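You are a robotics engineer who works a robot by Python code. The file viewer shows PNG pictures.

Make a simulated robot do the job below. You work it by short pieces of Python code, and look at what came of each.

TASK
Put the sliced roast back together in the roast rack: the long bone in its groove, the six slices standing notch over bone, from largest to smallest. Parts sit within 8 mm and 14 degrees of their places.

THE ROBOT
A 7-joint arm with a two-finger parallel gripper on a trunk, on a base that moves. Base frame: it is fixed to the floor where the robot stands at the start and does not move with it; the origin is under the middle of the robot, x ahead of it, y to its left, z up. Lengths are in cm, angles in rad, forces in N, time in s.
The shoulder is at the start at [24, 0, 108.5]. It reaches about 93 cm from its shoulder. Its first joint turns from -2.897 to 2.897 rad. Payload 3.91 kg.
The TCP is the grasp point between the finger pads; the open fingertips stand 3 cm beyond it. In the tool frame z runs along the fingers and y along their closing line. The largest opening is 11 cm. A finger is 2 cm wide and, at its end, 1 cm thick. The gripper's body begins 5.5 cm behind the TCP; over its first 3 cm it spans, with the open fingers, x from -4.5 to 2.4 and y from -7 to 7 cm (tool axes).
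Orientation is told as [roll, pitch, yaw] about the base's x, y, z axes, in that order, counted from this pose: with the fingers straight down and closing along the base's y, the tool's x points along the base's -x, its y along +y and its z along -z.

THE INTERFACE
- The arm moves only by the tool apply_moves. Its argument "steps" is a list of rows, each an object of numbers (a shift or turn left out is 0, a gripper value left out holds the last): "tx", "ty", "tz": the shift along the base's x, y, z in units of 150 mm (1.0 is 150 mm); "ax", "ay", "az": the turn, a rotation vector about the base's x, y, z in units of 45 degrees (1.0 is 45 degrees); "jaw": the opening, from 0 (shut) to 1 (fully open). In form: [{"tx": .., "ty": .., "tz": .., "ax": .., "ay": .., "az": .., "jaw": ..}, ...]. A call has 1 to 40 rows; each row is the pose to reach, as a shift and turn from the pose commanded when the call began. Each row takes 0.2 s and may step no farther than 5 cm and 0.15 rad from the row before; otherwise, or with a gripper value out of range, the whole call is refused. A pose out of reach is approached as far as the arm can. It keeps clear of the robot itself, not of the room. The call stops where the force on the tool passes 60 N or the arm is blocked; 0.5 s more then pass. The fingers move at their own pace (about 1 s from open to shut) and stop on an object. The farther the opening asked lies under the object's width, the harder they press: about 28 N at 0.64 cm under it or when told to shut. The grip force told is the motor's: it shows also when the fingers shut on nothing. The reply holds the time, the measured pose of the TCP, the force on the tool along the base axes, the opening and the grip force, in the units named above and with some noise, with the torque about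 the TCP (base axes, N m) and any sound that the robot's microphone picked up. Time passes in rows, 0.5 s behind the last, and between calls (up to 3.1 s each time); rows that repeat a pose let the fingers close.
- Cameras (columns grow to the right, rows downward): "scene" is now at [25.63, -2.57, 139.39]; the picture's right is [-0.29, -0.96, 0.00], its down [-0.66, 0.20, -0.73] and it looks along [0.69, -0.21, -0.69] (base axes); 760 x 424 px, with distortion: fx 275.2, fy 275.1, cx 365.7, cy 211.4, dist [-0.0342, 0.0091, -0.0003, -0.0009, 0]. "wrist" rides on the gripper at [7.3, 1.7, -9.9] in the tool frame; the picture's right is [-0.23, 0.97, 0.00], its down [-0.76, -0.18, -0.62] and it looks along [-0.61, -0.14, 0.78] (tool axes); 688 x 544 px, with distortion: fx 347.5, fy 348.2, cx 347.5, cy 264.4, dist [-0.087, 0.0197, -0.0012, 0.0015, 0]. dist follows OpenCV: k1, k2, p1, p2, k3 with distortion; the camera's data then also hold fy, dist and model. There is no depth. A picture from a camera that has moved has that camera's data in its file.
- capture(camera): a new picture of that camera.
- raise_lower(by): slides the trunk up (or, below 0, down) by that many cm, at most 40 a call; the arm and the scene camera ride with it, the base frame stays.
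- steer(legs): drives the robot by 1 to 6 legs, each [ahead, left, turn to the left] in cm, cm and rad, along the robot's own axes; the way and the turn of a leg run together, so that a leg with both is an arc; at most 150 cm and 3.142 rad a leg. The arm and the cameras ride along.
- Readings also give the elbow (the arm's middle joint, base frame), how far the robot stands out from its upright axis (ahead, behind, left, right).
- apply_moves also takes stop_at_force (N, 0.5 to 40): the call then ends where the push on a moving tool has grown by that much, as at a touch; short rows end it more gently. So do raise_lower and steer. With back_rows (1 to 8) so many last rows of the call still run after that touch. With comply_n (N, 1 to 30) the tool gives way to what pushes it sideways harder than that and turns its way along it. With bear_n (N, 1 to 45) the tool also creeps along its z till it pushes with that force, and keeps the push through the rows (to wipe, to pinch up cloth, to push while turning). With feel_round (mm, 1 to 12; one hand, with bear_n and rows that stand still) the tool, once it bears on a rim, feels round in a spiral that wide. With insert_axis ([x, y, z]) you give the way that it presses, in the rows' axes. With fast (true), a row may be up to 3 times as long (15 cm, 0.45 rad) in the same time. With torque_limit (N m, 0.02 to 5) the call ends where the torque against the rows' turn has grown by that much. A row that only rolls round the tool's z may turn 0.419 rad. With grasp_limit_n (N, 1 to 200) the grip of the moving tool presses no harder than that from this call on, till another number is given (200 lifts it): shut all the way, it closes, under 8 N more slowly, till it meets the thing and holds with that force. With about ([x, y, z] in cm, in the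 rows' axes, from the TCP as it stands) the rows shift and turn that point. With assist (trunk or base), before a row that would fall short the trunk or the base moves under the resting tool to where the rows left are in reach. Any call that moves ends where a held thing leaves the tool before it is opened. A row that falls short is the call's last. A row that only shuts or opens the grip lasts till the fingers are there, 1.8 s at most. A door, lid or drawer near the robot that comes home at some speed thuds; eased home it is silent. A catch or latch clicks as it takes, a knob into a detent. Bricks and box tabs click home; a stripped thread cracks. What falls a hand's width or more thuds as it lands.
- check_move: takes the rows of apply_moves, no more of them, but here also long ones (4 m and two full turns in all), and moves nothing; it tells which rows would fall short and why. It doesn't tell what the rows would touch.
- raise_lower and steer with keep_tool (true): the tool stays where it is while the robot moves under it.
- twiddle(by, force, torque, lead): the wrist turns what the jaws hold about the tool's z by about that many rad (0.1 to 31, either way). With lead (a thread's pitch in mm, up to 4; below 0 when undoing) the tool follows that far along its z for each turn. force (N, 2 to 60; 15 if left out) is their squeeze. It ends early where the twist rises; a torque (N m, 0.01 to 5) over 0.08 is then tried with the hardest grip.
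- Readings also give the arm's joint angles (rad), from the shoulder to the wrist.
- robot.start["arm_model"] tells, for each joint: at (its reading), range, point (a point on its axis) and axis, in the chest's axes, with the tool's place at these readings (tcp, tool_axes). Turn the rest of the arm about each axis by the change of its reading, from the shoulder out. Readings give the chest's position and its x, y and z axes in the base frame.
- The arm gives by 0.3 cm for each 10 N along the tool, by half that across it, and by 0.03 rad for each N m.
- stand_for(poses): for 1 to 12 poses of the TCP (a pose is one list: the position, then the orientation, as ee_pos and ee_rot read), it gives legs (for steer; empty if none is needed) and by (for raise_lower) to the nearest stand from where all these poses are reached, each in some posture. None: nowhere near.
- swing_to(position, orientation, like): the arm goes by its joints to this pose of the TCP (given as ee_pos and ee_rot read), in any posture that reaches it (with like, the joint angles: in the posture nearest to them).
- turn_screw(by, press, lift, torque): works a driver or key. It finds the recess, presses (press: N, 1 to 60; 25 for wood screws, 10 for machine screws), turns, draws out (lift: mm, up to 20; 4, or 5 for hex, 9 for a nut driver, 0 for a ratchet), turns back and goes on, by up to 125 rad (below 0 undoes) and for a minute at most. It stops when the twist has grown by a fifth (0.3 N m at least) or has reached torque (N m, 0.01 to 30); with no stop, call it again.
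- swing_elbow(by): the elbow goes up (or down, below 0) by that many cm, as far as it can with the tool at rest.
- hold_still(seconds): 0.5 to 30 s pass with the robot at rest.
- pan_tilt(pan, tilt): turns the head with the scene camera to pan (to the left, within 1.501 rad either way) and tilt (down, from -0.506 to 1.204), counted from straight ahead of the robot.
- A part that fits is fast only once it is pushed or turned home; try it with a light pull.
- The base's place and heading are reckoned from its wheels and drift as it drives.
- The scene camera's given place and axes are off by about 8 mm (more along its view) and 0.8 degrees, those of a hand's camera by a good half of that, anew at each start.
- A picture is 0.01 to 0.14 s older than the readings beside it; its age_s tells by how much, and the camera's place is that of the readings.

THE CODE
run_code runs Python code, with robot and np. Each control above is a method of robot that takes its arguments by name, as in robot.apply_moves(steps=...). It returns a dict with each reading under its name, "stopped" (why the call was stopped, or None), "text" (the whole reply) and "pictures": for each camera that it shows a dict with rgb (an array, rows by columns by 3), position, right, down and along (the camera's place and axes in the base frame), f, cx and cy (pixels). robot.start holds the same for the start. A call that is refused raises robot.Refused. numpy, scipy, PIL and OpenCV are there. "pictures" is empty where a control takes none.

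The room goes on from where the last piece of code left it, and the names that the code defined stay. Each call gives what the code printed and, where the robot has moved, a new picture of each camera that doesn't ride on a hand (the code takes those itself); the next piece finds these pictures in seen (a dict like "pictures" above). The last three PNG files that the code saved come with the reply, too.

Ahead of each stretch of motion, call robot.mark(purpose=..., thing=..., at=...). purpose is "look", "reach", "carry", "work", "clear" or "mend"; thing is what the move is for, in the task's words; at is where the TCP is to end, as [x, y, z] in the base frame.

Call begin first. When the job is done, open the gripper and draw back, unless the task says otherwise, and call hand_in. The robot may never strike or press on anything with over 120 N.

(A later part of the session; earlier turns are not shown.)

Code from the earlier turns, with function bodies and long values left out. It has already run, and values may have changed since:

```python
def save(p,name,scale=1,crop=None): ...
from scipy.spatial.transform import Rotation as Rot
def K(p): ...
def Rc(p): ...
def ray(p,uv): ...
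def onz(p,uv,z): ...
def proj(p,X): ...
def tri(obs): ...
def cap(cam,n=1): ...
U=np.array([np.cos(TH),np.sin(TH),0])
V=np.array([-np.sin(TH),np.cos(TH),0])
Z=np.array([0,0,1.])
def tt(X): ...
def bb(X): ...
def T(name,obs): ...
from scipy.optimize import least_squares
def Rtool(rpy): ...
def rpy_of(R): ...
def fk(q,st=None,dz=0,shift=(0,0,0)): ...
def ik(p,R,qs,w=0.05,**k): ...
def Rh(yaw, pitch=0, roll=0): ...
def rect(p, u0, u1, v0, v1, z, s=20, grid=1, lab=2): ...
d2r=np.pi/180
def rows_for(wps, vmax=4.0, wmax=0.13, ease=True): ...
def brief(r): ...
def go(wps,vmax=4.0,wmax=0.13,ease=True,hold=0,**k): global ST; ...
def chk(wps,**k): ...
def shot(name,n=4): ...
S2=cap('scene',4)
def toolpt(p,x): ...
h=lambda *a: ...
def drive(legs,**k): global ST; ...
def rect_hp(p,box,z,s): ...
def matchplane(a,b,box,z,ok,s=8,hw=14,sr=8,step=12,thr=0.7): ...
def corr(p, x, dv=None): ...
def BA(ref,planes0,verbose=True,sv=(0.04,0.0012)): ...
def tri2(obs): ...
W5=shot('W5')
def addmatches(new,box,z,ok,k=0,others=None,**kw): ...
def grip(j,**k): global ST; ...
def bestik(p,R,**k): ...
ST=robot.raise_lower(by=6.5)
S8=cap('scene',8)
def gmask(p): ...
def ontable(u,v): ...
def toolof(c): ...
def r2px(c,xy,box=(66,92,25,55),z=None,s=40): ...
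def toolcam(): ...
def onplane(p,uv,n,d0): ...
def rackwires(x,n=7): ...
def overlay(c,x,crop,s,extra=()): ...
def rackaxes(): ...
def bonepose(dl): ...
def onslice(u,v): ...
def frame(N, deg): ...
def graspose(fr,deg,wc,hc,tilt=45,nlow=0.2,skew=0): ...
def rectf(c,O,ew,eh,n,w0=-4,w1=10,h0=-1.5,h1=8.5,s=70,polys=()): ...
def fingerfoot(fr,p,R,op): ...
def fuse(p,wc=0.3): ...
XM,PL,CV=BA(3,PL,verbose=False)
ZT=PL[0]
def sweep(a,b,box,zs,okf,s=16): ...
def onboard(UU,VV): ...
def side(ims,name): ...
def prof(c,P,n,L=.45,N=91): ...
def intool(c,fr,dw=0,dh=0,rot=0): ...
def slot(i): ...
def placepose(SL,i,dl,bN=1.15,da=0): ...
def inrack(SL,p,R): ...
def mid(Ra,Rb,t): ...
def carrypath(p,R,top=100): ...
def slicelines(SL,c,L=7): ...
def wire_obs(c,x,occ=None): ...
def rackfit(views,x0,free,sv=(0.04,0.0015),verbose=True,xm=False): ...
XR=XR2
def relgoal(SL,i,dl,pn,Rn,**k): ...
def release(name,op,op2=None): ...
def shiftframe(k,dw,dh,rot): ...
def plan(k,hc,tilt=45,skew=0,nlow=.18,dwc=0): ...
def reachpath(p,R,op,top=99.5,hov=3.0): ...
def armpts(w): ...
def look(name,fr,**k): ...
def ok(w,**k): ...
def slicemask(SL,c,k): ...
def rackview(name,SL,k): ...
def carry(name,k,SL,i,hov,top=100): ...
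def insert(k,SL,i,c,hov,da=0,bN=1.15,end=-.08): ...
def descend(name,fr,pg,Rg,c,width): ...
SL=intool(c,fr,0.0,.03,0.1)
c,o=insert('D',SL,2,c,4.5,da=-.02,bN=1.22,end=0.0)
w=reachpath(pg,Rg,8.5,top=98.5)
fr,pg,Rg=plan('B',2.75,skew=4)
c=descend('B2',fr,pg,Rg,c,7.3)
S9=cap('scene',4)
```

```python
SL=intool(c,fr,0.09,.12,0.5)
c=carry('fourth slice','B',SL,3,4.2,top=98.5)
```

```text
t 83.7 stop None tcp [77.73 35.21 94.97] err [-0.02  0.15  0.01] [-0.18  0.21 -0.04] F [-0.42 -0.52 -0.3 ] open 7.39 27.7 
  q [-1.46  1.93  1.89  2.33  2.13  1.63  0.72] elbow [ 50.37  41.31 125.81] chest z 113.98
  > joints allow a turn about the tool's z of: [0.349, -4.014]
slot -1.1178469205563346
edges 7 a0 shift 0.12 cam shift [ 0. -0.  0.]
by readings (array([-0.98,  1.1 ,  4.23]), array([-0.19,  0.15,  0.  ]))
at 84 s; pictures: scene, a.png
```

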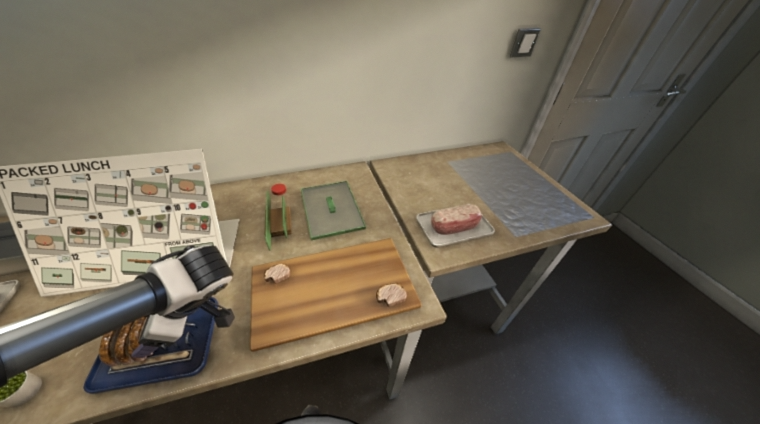

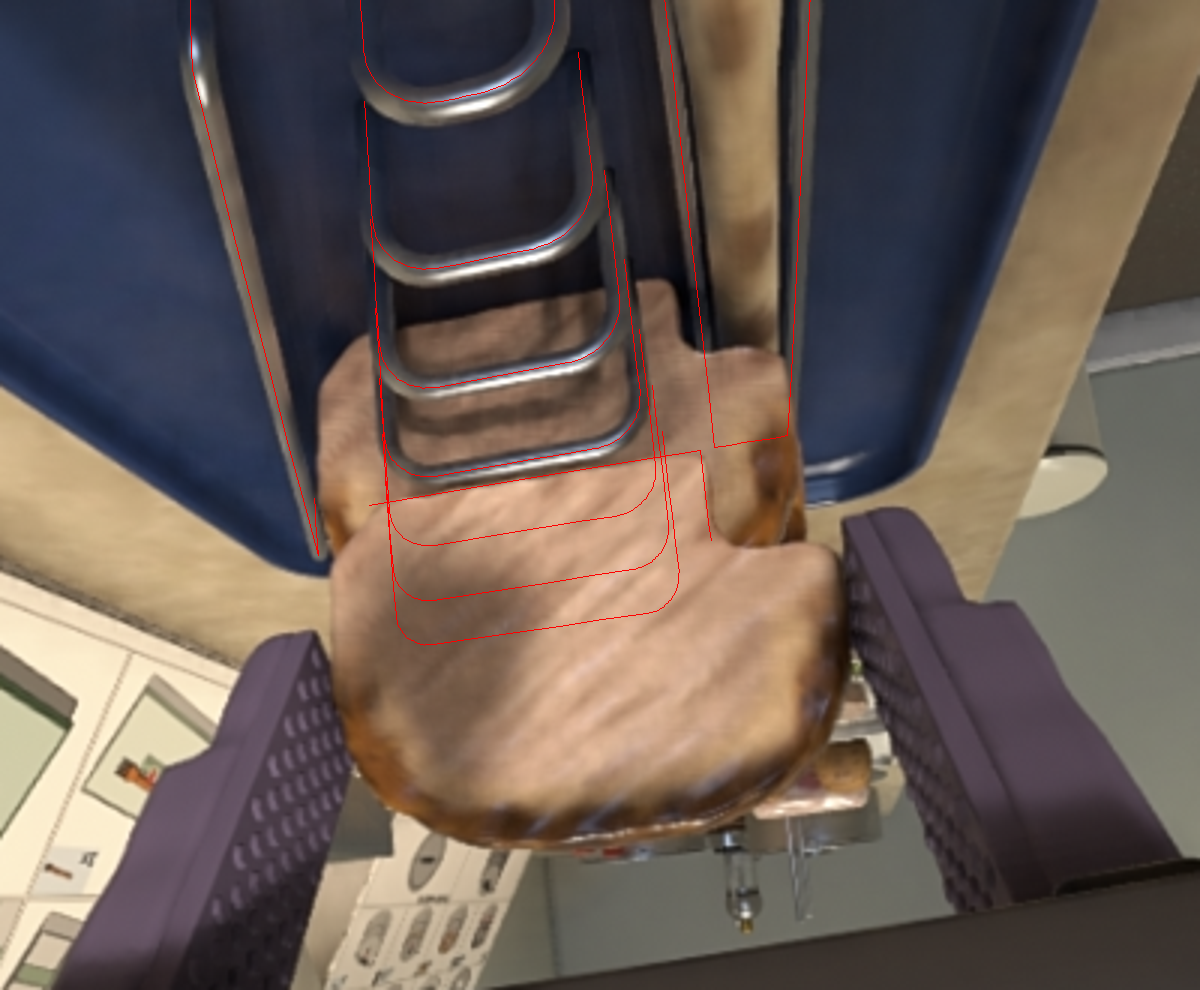

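```python
c,o=insert('B',SL,3,c,4.2,da=.06,bN=1.15,end=0.0)
if o[2]<0.4:
    release('fourth slice',8.1)
    p=shot('B5',4);p['stand']=3;fuse(p); overlay(corr(p,XM),XR,(150,0,550,330),3).save('b.png')
```

```text
t 86.0 stop None tcp [77.6  35.02 90.87] err [-0.17  0.06  0.14] [ 0.23 -0.3   0.01] F [-1.12  0.04  1.8 ] open 7.39 28.4 
  q [-1.42  1.85  1.99  2.32  2.23  1.63  0.66] elbow [ 51.69  41.99 122.88] chest z 113.9
  > joints allow a turn about the tool's z of: [1.222, -4.014]
edges 1 a0 shift 0.0 cam shift [ 0.01 -0.   -0.  ]
by readings (array([-1.18,  1.09,  0.1 ]), array([ 0.43, -0.39,  0.04]))
t 86.8 stop None tcp [77.72 35.02 90.86] err [-0.05  0.06  0.13] [-0.28 -0.16 -0.04] F [-0.1  -0.27  0.4 ] open 8.11 0.1 
  q [-1.42  1.85  1.99  2.31  2.23  1.62  0.67] elbow [ 51.43  41.93 122.69] chest z 113.9
  > mean force: [-0.21, 0.07, 1.3]
  > joints allow a turn about the tool's z of: [1.222, -4.014]
t 88.3 stop None tcp [76.97 31.59 96.73] err [-0.18  0.15 -0.  ] [-0.28 -0.16 -0.04] F [-0.55 -0.25  0.8 ] open 8.11 0.0 
  q [-1.42  1.94  1.82  2.4   2.05  1.7   0.65] elbow [ 51.69  40.8  126.22] chest z 113.9
  > joints allow a turn about the tool's z of: [0.349, -3.84]
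at 88 s; pictures: scene, a.png, b.png
```

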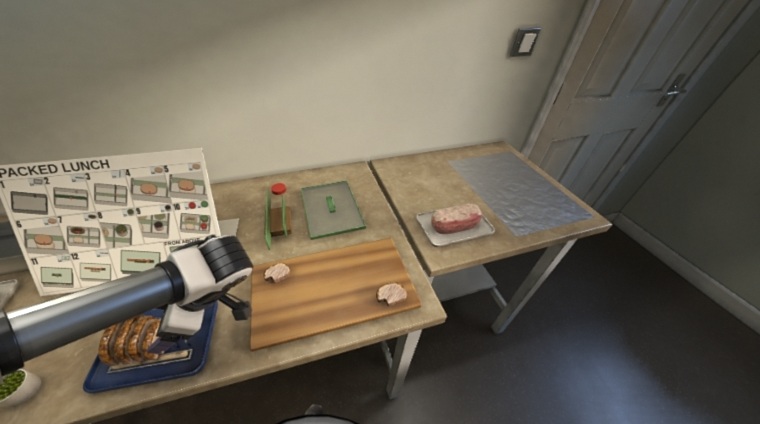

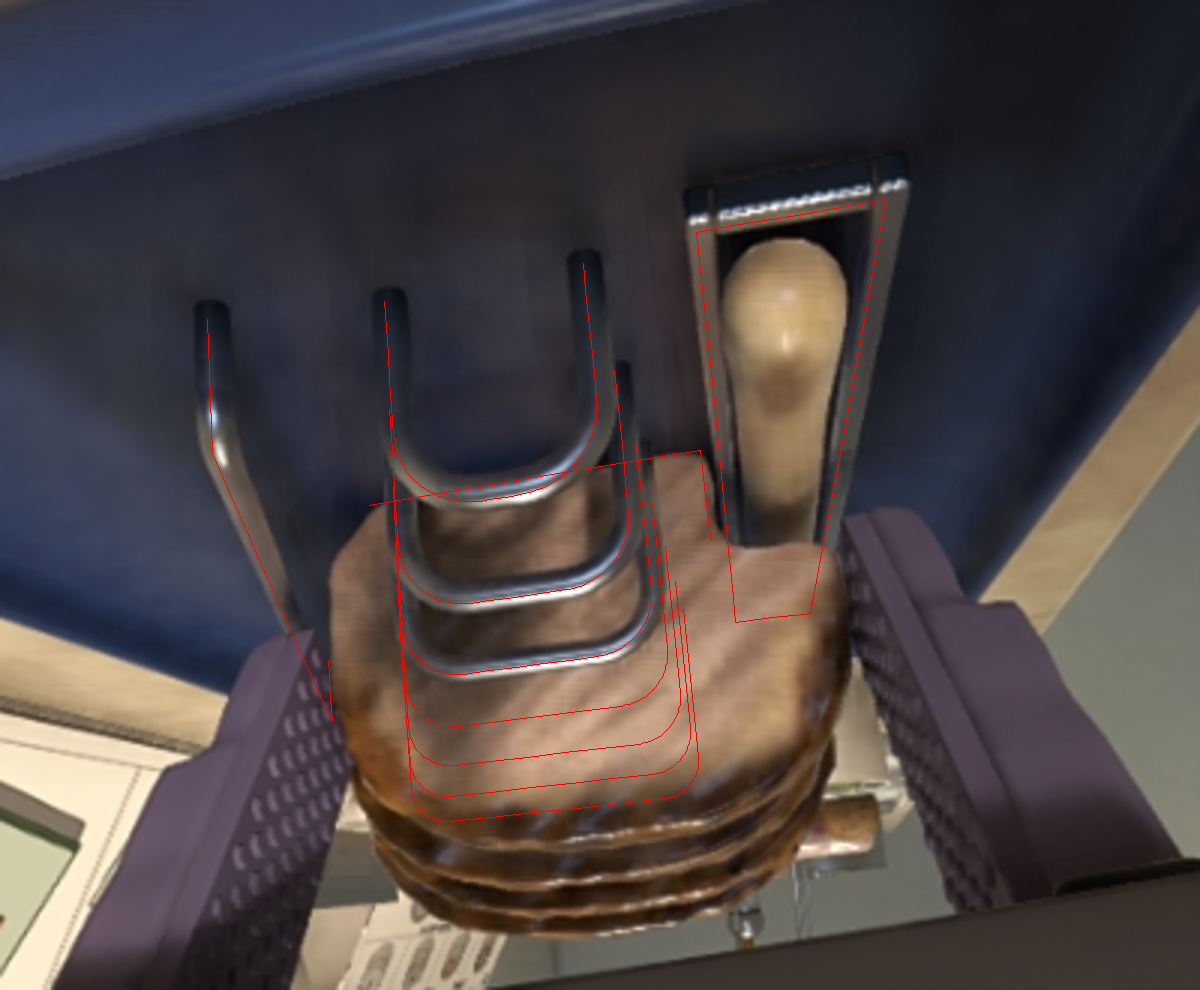

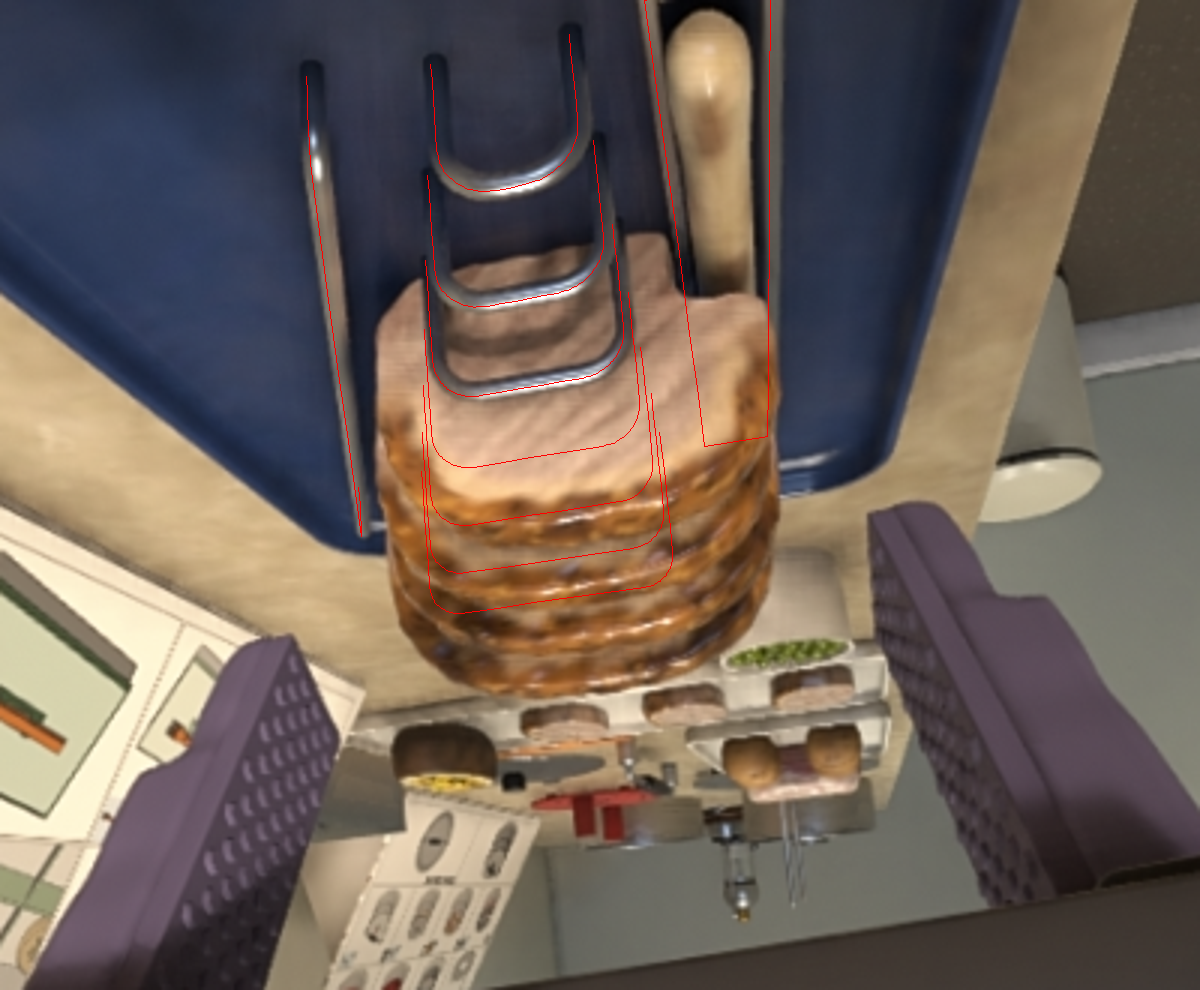

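```python
fr,pg,Rg=plan('F',2.68,skew=4)
w=reachpath(pg,Rg,7.7,top=98.0); armpts(w+[(pg,Rg)])
if ok(w,vmax=[4,4,2.5]):
    robot.mark(purpose='reach',thing='fifth slice',at=pg.tolist())
    go(w,vmax=[4,4,2.5]); c=look('F1',fr)
```

```text
[-1.28  1.85  1.59  2.36  1.58  1.71  1.01] 0.0 elbow [ 56.7   39.96 123.8 ] wrist [ 77.06  10.87 116.89]
[-0.73  1.45  1.51  1.93  1.04  1.8   1.53] 0.0 elbow [ 72.17  29.21 109.76] wrist [ 88.76  -2.76 113.16]
[-0.56  1.33  1.53  1.77  1.01  1.8   1.68] 0.0 elbow [ 74.77  23.58 105.62] wrist [ 91.23  -8.55 107.98]
[-0.57  1.3   1.57  1.75  1.06  1.78  1.72] 0.0 elbow [ 74.41  23.47 104.21] wrist [ 91.23  -8.55 104.98]
t 92.4 stop None tcp [ 76.7  -10.58  93.49] err [-0.17 -0.01  0.01] [ 0.01 -0.08  0.02] F [0.09 0.04 0.2 ] open 7.68 0.1 
  q [-0.56  1.39  1.57  1.78  0.97  1.75  1.7 ] elbow [ 74.74  24.02 107.78] chest z 113.93
  > joints allow a turn about the tool's z of: [1.396, -5.411]
at 92 s; pictures: scene, a.png
```

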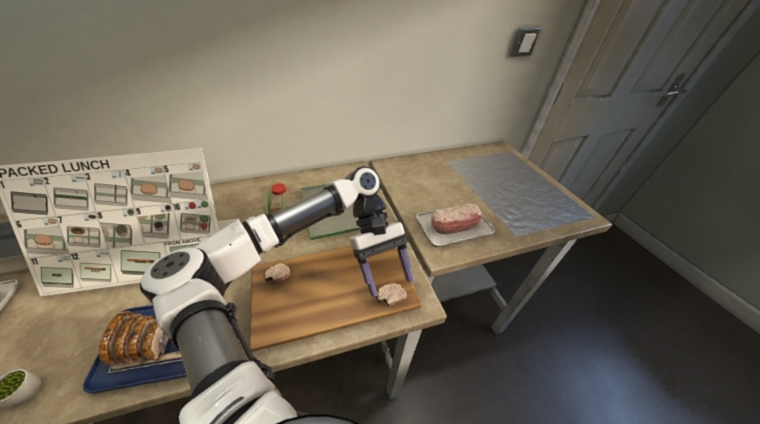

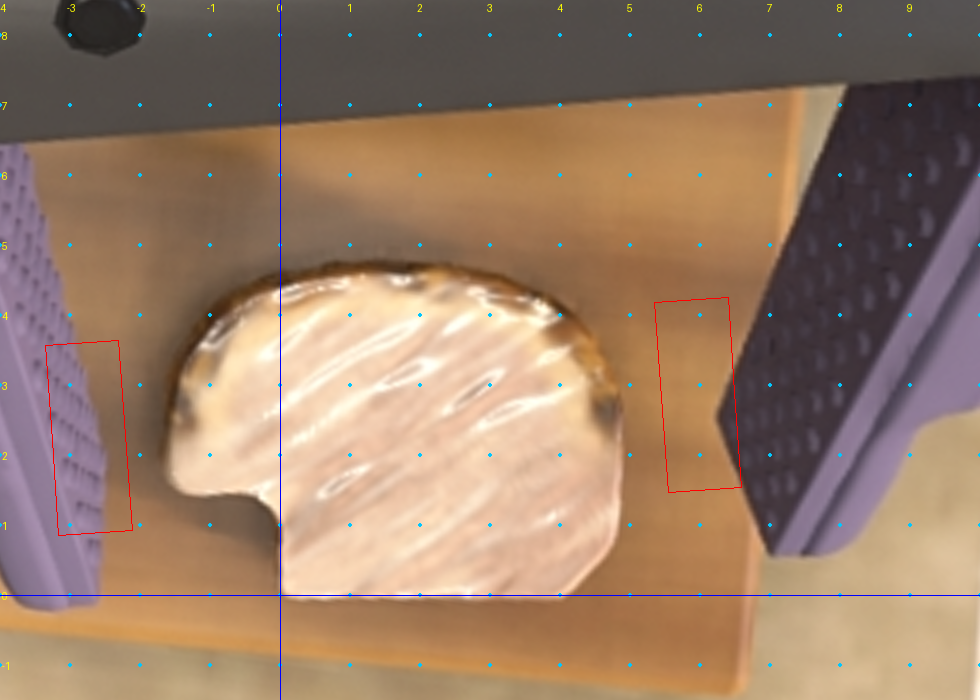

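```python
shiftframe('F',0,-.06,0); fr,pg,Rg=plan('F',2.65,skew=4)
c=descend('F2',fr,pg,Rg,c,6.55)
```

```text
t 94.1 stop None tcp [ 76.9  -10.49  90.36] err [-0.01  0.07 -0.08] [-0.03 -0.15  0.13] F [-0.22  0.23  0.  ] open 7.68 0.0 
  q [-0.56  1.35  1.62  1.75  1.02  1.73  1.74] elbow [ 74.8   23.72 105.96] chest z 113.93
  > joints allow a turn about the tool's z of: [1.396, -5.411]
t 94.9 stop None tcp [ 76.9  -10.49  90.36] err [-0.01  0.07 -0.08] [-0.03 -0.15  0.13] F [-0.52  0.42  0.4 ] open 6.65 26.0 
  q [-0.56  1.35  1.62  1.75  1.03  1.73  1.74] elbow [ 74.8   23.72 105.96] chest z 113.93
  > mean force: [-0.09, 0.12, 0.16]
  > joints allow a turn about the tool's z of: [1.396, -5.411]
low corner over board 0.07105117573200914
at 95 s; pictures: scene, a.png
```

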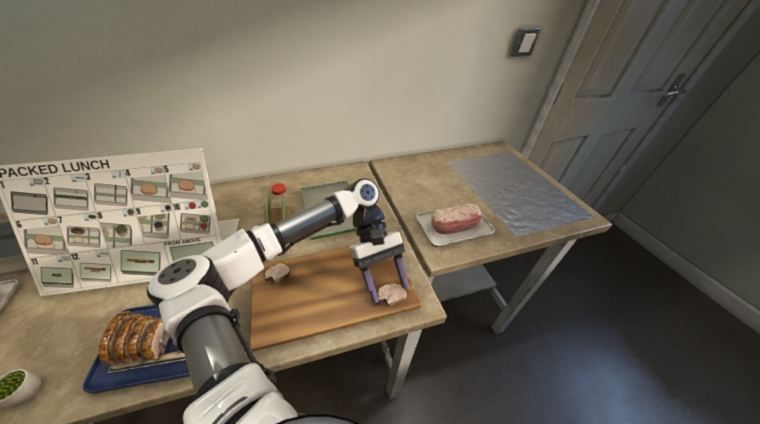

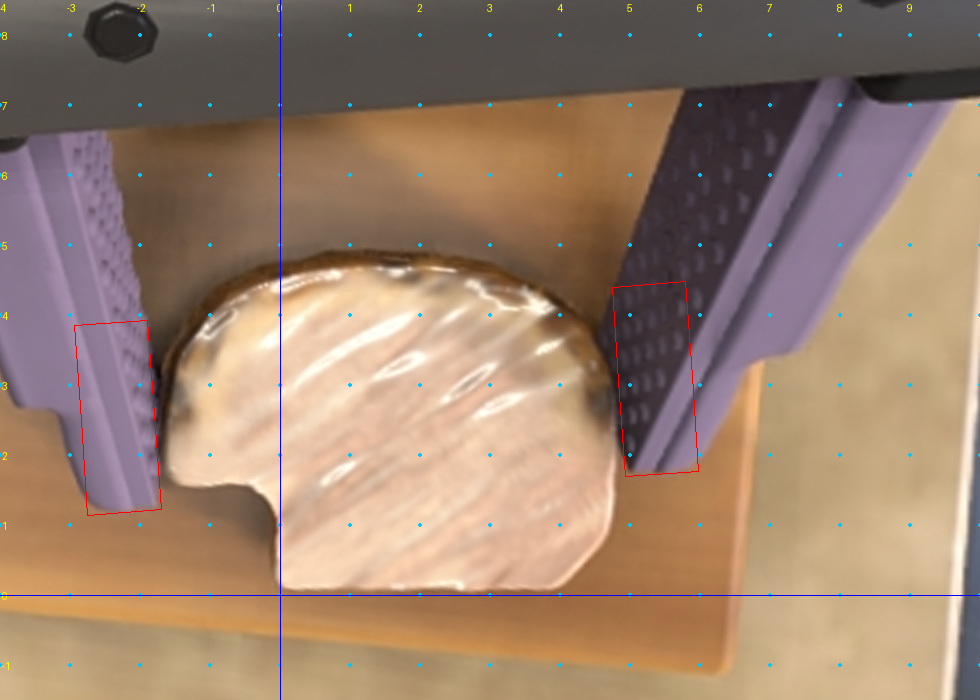

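```python
SL=intool(c,fr,-.06,.07,-0.2)
armpts(carrypath(*placepose(SL,4,3.9),97.5))
c=carry('fifth slice','F',SL,4,3.9,top=97.5)
```

```text
[-0.56  1.39  1.57  1.77  0.97  1.76  1.71] 0.0 elbow [ 75.08  23.77 107.39] wrist [ 91.3   -8.56 107.9 ]
[-0.86  1.57  1.57  2.05  1.14  1.72  1.42] 0.0 elbow [ 69.42  32.85 113.87] wrist [ 85.93   0.66 113.94]
[-1.29  1.81  1.6   2.4   1.73  1.8   0.85] 0.0 elbow [ 56.31  40.55 122.31] wrist [ 75.73  10.73 115.81]
[-1.45  1.84  1.8   2.39  2.12  1.77  0.7 ] 0.0 elbow [ 50.8   42.1  122.89] wrist [ 74.48  17.69 110.55]
[-1.46  1.83  1.84  2.38  2.17  1.74  0.7 ] 0.0 elbow [ 50.47  42.34 122.19] wrist [ 74.48  18.69 109.05]
t 99.4 stop None tcp [77.14 33.06 94.54] err [-0.01  0.07 -0.06] [-0.06  0.19 -0.08] F [ 0.98  0.01 -0.3 ] open 6.65 25.8 
  q [-1.43  1.94  1.9   2.38  2.11  1.64  0.64] elbow [ 51.44  41.08 125.93] chest z 113.94
  > joints allow a turn about the tool's z of: [0.349, -3.84]
slot -3.3135407616690036
edges 3 a0 shift 0.02 cam shift [-0.02  0.    0.  ]
by readings (array([-3.26,  1.12,  3.87]), array([-0.16,  0.07,  0.12]))
at 99 s; pictures: scene, a.png
```

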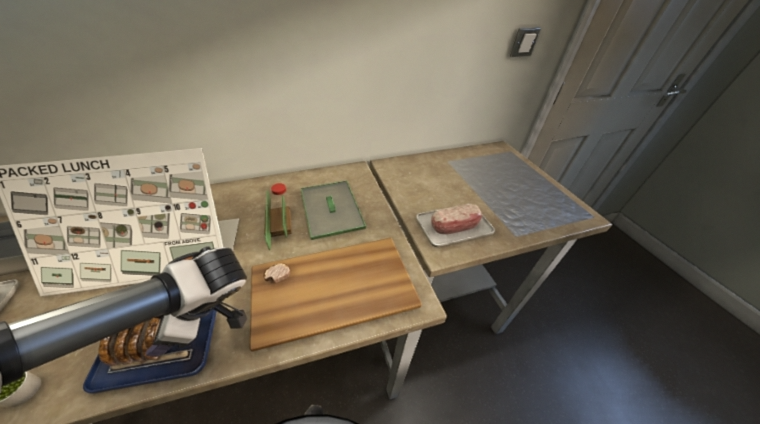

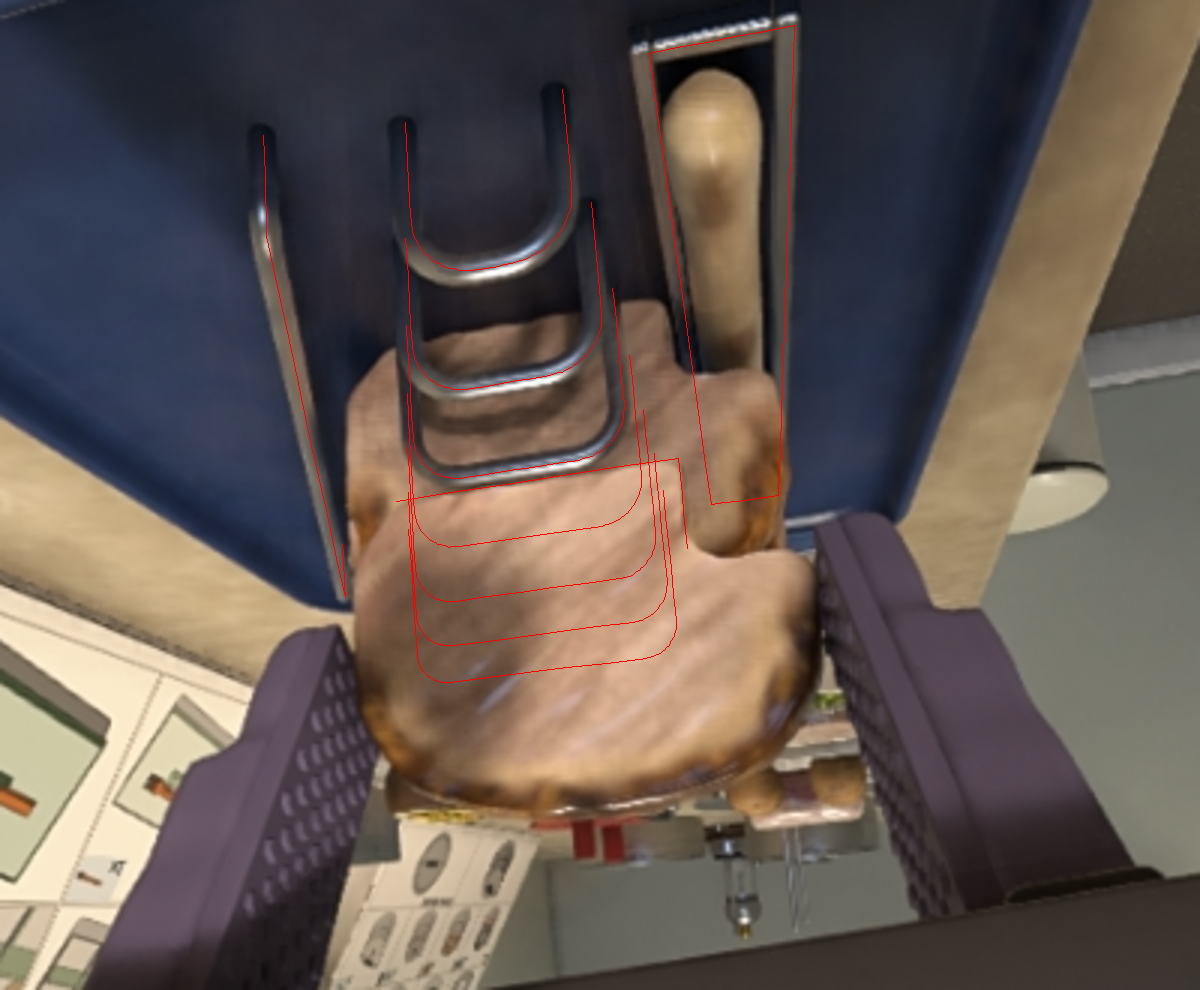

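```python
c,o=insert('F',SL,4,c,3.9,da=.03,bN=1.22,end=0.03)
if o[2]<0.45:
    release('fifth slice',7.35)
    p=shot('F5',4);p['stand']=3;fuse(p); overlay(corr(p,XM),XR,(150,0,550,330),3).save('b.png')
```

```text
t 101.5 stop None tcp [77.11 32.92 90.83] err [-0.13 -0.02  0.07] [-0.24 -0.13 -0.4 ] F [ 0.45 -0.02  0.1 ] open 6.65 26.2 
  q [-1.38  1.88  2.    2.36  2.2   1.64  0.59] elbow [ 52.9   41.29 123.06] chest z 113.94
  > joints allow a turn about the tool's z of: [2.618, -3.84]
edges 0 a0 shift 0.0 cam shift [0. 0. 0.]
by readings (array([-3.38,  1.2 ,  0.12]), array([0.27, 0.13, 0.23]))
t 102.3 stop None tcp [77.13 32.91 90.83] err [-0.11 -0.04  0.07] [-0.18 -0.09  0.16] F [-0.24  0.77 -0.1 ] open 7.33 0.1 
  q [-1.38  1.87  2.    2.35  2.2   1.64  0.58] elbow [ 53.2   41.47 123.32] chest z 113.94
  > mean force: [-0.25, 0.13, -0.16]
  > joints allow a turn about the tool's z of: [2.618, -3.84]
t 103.8 stop None tcp [76.53 29.41 96.79] err [-0.07 -0.05  0.01] [-0.18 -0.09  0.16] F [-0.48 -1.1  -0.4 ] open 7.33 0.1 
  q [-1.38  1.95  1.82  2.43  2.02  1.73  0.57] elbow [ 53.08  40.45 126.76] chest z 114.15
  > joints allow a turn about the tool's z of: [0.524, -3.665]
at 104 s; pictures: scene, a.png, b.png
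```

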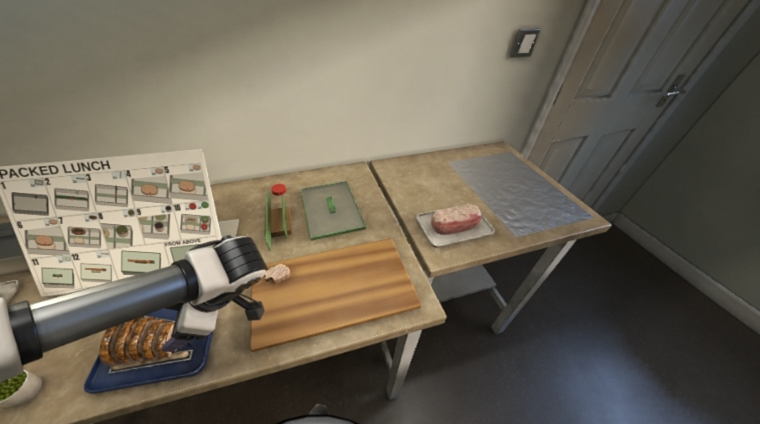

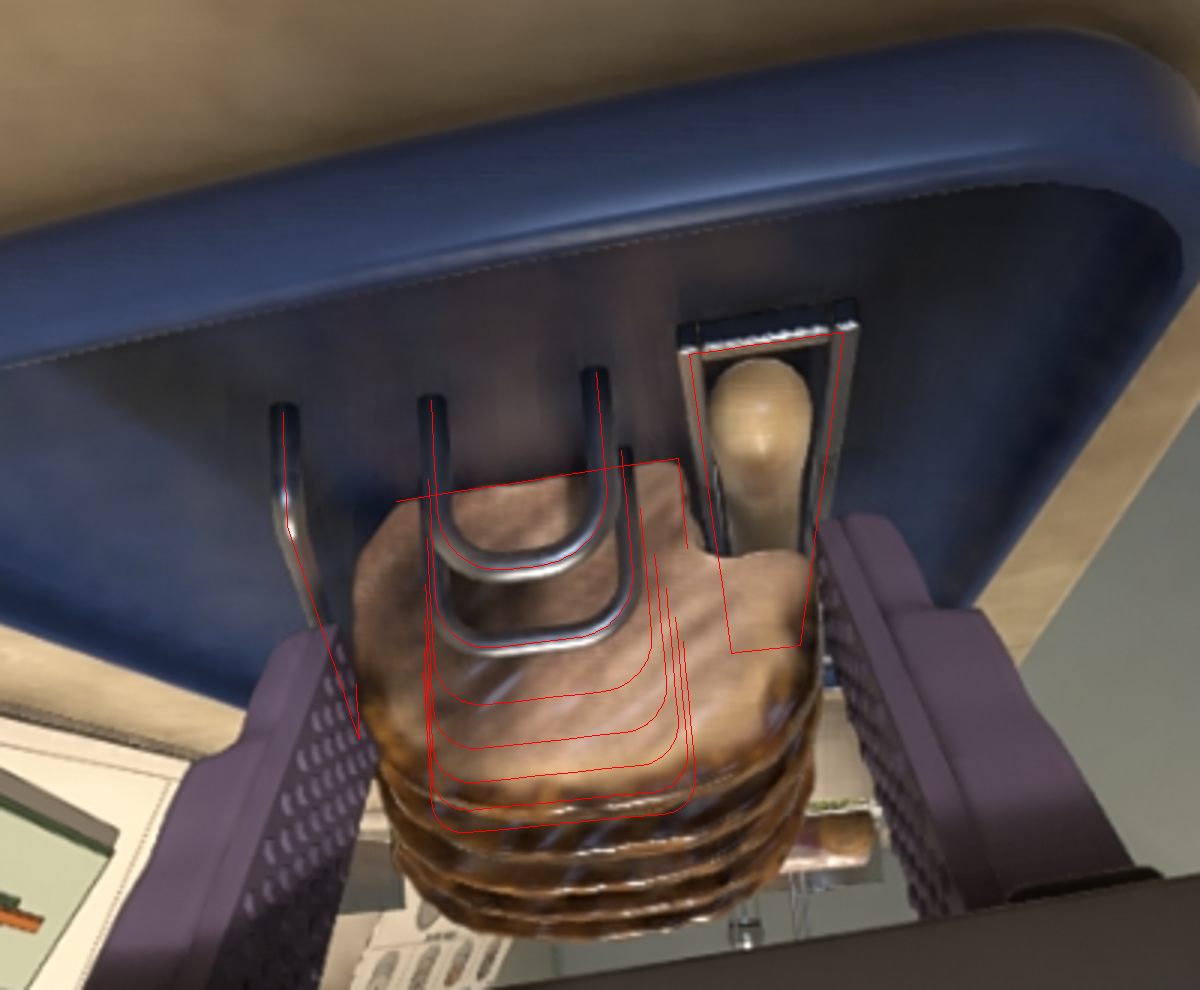

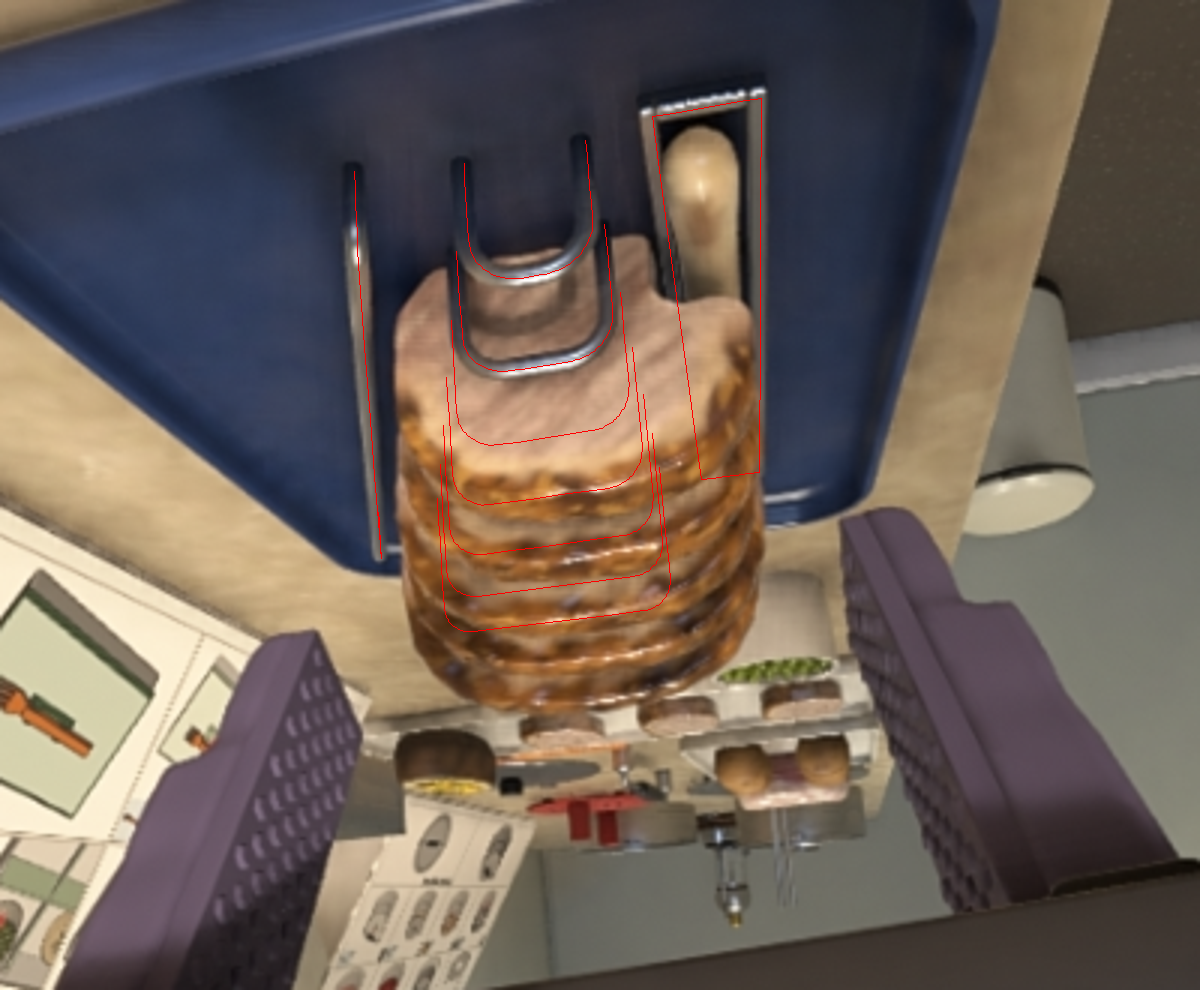

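```python
sb=T('signBR',[(CV['W1'],h(1228,244)),(CV['W2'],h(875,457)),(CV['W7'],np.array([652,201])/1.5-.17)])
ns=[np.cross(ray(CV[n],a),ray(CV[n],b)) for n,a,b in [('W1',h(1228,244),h(1374,596)),('W2',h(875,457),h(818,630)),('W7',np.array([652,201])/1.5,np.array([600,345])/1.5)]]
ns=np.array([n/np.linalg.norm(n) for n in ns]); sd=np.linalg.svd(ns)[2][-1]; sd*=np.sign(sd[2]); print('edge dir',tt(sd),np.linalg.svd(ns)[1])
dv1=T('long divider front top',[(CV['W2'],h(763,437)),(CV['W7'],np.array([568,128])/1.5)]); dv2=T('short front top',[(CV['W2'],h(671,415)),(CV['W7'],np.array([437,50])/1.5)])
SIGN=np.array([sb+sd*t+V*s for t in np.arange(0,32,.5) for s in np.arange(0,30,1.)])
DIV=np.array([np.r_[(d+U*t)[:2],d[2]+.6] for d in (dv1,dv2) for t in np.arange(0,20,.5)])
def boxd(P,lo,hi): return np.linalg.norm(np.maximum(np.maximum(np.array(lo)-P,P-np.array(hi)),0),axis=1).min()
def segd(P,a,b):
    t=np.clip((P-a)@(b-a)/((b-a)@(b-a)),0,1); return np.linalg.norm(P-a-t[:,None]*(b-a),axis=1).min()
def clear(p,R,q):
    P=fk(q)[2]; o=[]
    for O in (SIGN,DIV):
        L=(O-p)@R
        o.append([boxd(L,(-2.6,-7,-11.5),(2.6,7,-5.3)),boxd(L,(-4.6,-3.5,-12),(0,3.5,-5.5)),segd(O,p-11*R[:,2],P[5])-4.7,segd(O,P[4]+(P[5]-P[4])*.3,P[5])-4,segd(O,P[3],P[4])-7])
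    return np.array(o).ravel()
for tilt,skew in [(45,3),(42,2),(40,2),(38,2)]:
    fr,pg,Rg=plan('A',2.5,tilt=tilt,skew=skew); q=np.array([-.8,1.5,1.7,1.4,1,1.8,2.])
    for dz in (0,3):
        q,e=ik(pg+dz*Z,Rg,q); print(tilt,dz,q,round(e,2),clear(pg+dz*Z,Rg,q))
    SLt=(Rg.T@(fr[0]-pg),Rg.T@np.array([fr[1],fr[2],Z]).T); pp,Rp=placepose(SLt,5,0.1); print('   camera at placing',tt(pp+Rp@[7.4,1.8,-10.2]),tt(pp+Rp@[9.3,2.2,-12.6]))
```

```text
signBR [93.39 24.63 86.16] [array([1.9, 1.7]), array([0.2, 2.5]), array([ 2.4, -8. ])]
edge dir [ 0.44 -0.1   0.89] [1.68 0.43 0.02]
long divider front top [96.78 15.01 90.68] [array([0. , 0.1]), array([ 0. , -0.2])]
short front top [100.04  10.49  90.53] [array([-0.1, -0.2]), array([0.1, 0.6])]
45 0 [-0.82  1.49  1.71  1.28  1.02  1.95  2.26] 0.0 [ 1.35  2.38 -1.17 -1.21 13.34  1.64  0.    2.49 10.28 20.41]
45 3 [-0.83  1.53  1.68  1.3   0.98  1.98  2.23] 0.0 [ 2.52  1.86 -1.46 -0.88 14.29  4.28  2.84  5.43 13.17 21.9 ]
   camera at placing [73.47 18.55 92.44] [72.73 15.58 92.78]
42 0 [-0.84  1.51  1.71  1.33  1.05  1.91  2.26] 0.0 [ 1.94  2.55 -0.71 -0.33 14.03  2.1   0.31  2.87 10.91 21.15]
42 3 [-0.85  1.55  1.68  1.35  1.01  1.94  2.23] 0.0 [ 3.11  2.18 -0.64  0.05 14.99  4.71  3.28  5.84 13.84 22.63]
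   camera at placing [73.54 18.39 91.68] [72.81 15.39 91.86]
40 0 [-0.86  1.52  1.71  1.37  1.07  1.88  2.25] 0.0 [ 2.39  2.51 -0.4   0.17 14.56  2.39  0.57  3.15 11.37 21.73]
40 3 [-0.86  1.55  1.68  1.38  1.03  1.92  2.22] 0.0 [ 3.58  2.38 -0.11  0.59 15.53  4.99  3.57  6.12 14.31 23.21]
   camera at placing [73.55 18.3  91.14] [72.82 15.3  91.21]
38 0 [-0.87  1.52  1.71  1.4   1.08  1.86  2.24] 0.0 [ 2.86  2.56  0.05  0.71 15.1   2.69  0.87  3.44 11.8  22.3 ]
38 3 [-0.88  1.56  1.67  1.42  1.04  1.89  2.21] 0.0 [ 4.05  2.67  0.5   1.2  16.07  5.27  3.86  6.41 14.76 23.77]
   camera at placing [73.56 18.24 90.6 ] [72.83 15.24 90.56]
at 104 s; pictures: none, as the robot has not moved
```

```python
Sn=cap('scene',6)
ims=[rect(p,88,118,12,42,ZT,17,grid=2,lab=4) for p in (CV['W3'],CV['W4'],CV['W5'])]
side(ims,'a.png')
ims=[rect(p,88,118,12,42,ZT,17,grid=2,lab=4) for p in (CV['W1'],CV['W7'],CV['W8'])]
side(ims,'b.png')
ims=[rect(p,88,118,15,72,ZT,13,grid=2,lab=4) for p in (S2,S8)]
side(ims,'c.png')
```

```text
at 104 s; pictures: a.png, b.png, c.png
```

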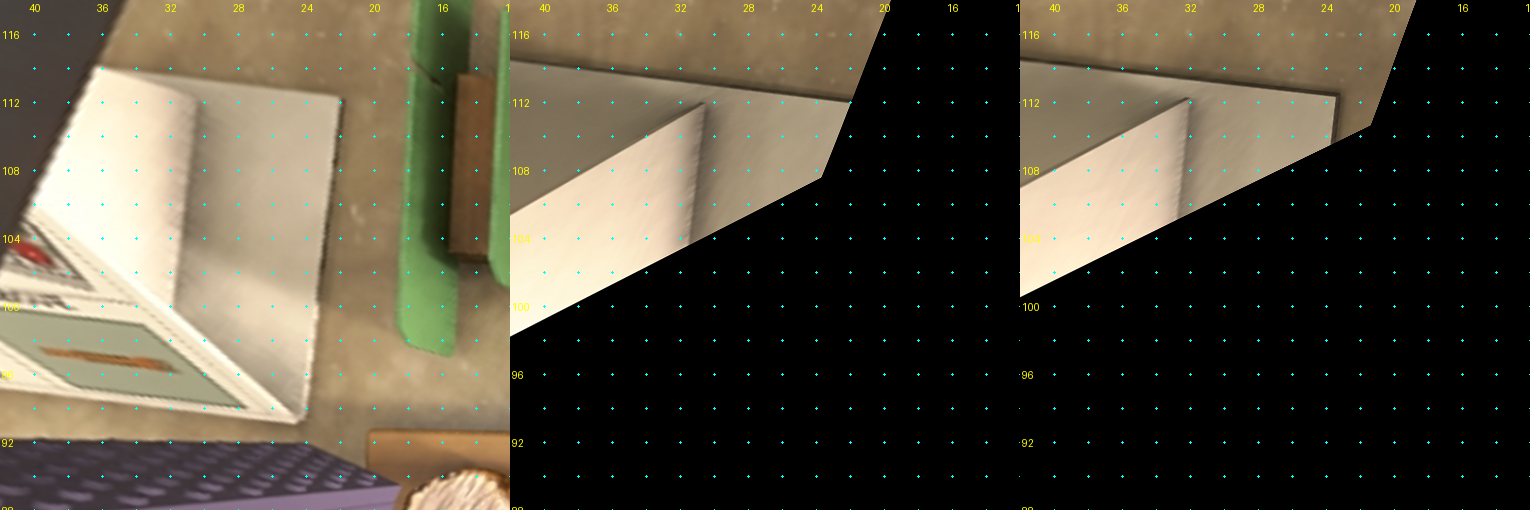

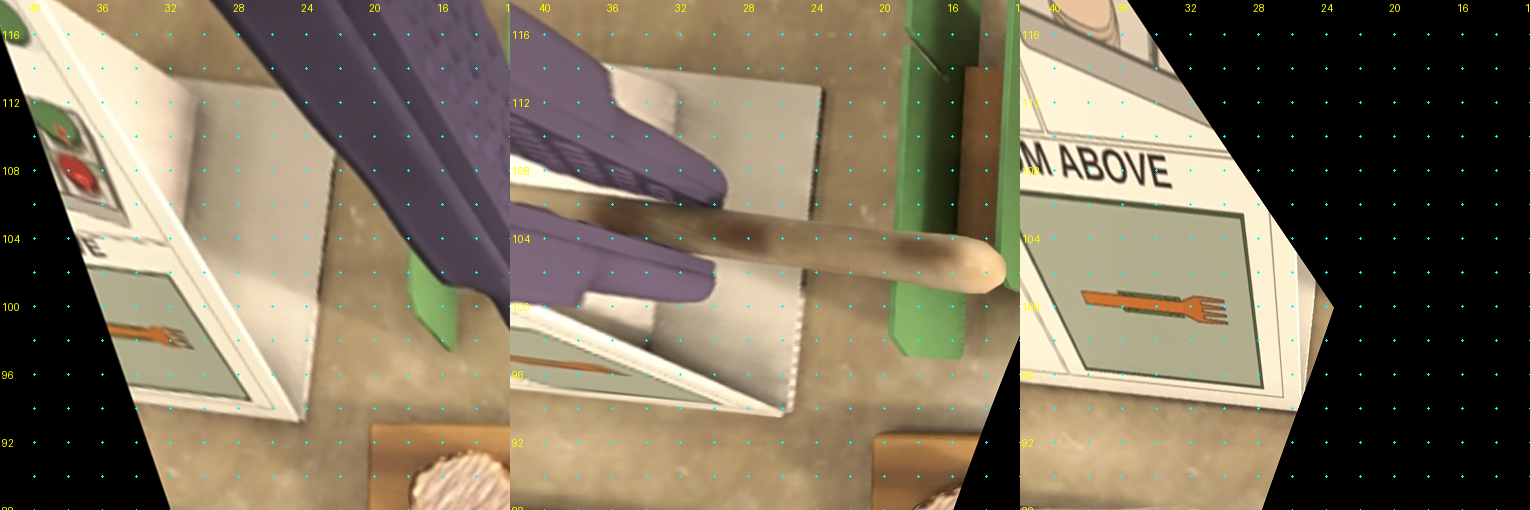

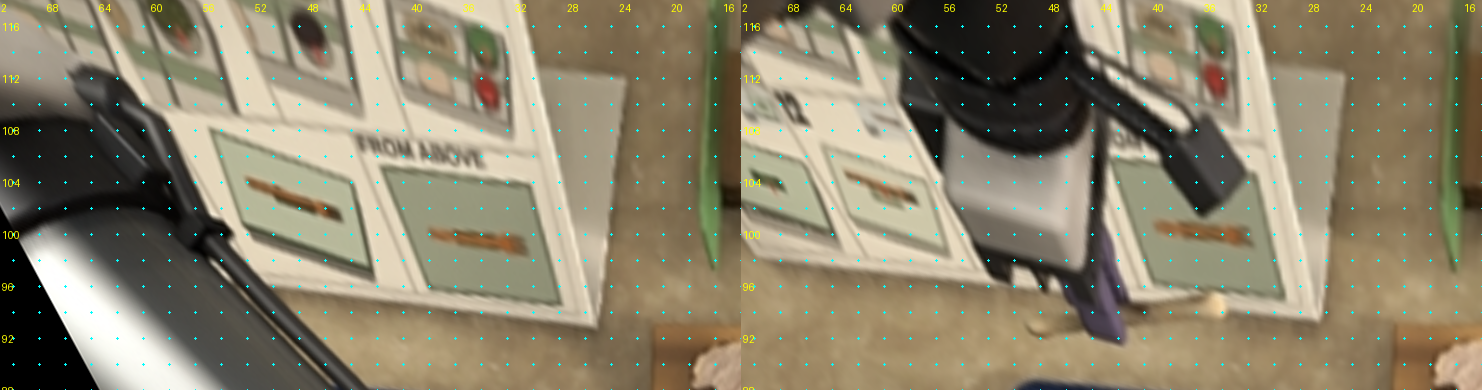

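```python
def edgeplane(c,a,b):
    n=np.cross(ray(c,a),ray(c,b)); n/=np.linalg.norm(n); return n,n@c['position']
def edgeline(L):
    N=np.array([l[0] for l in L]);d=np.array([l[1] for l in L]); out=[]
    for z in (ZT,110.5): out.append(np.r_[np.linalg.lstsq(N[:,:2],d-N[:,2]*z,rcond=None)[0],z])
    return np.array(out)
pre=edgeline([edgeplane(CV['W1'],h(1228,244),h(1374,596)),edgeplane(CV['W2'],h(875,457),h(818,630))]); print('before',tt(pre))
post=edgeline([edgeplane(CV['W7'],np.array([652,201])/1.5,np.array([600,345])/1.5),edgeplane(CV['W8'],h(218,0),h(0,125))]); print('after',tt(post))
# scene camera: fit its pose on table texture against the wrist views
def fitscene(S):
    X=[];uv=[]
    for nm in ('W1','W2','W3','W7','W12','W13','W4'):
        S_=dict(S); S_['position']=S['position']+bb([0.3,-2.0,0])
        m=matchplane(CV[nm],S_,(66,136,-22,66),ZT,ontable,s=5,hw=10,sr=7,step=5,thr=.75)
        if len(m): X.append(onz(CV[nm],m[:,0],ZT));uv.append(m[:,1])
    X=np.vstack(X);uv=np.vstack(uv)
    def cam(y):
        q=dict(S);q['position']=S['position']+y[:3];q['right'],q['down'],q['along']=(Rot.from_rotvec(y[3:]).as_matrix()@Rc(S)).T;return q
    s=least_squares(lambda y:np.r_[(proj(cam(y),X)-uv).ravel()/.4,y[:3]/.8,y[3:]/.014],np.zeros(6),loss='cauchy',x_scale='jac')
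    print(len(X),tt(s.x[:3]),tt(s.x[3:])/d2r,np.median(np.abs(proj(cam(s.x),X)-uv))); return cam(s.x),s.x
Snc,ys=fitscene(Sn)
save(Sn,'a.png',6,(150,135,300,290))
st5=dict(ST);st5['chest position']=[45.7,-11.5,108.44]
P=fk(np.array([-0.58,1.75,1.89,1.04,1.72,1.55,1.25]),st=st5); sh=W5['tcp']-P[0]; PP=P[2]+sh; print(tt(PP[3:6]))
E=np.linspace(*pre,60); print('forearm axis to sign edge then',segd(E,PP[4],PP[5]),segd(np.linspace(*post,60),PP[4],PP[5]))
```

```text
before [[ 93.49  24.6   86.04]
 [103.35  20.21 110.5 ]]
after [[ 93.58  25.47  86.04]
 [106.29  23.77 110.5 ]]
683 [ 0.4  -0.74 -0.85] [-0.75 -0.56 -0.34] 0.07501058197371435
[[ 87.84  24.67 113.92]
 [ 99.77  23.23 113.  ]
 [121.94  13.79 108.68]]
forearm axis to sign edge then 2.159569650950514 3.3749002360684672
at 104 s; pictures: a.png
```

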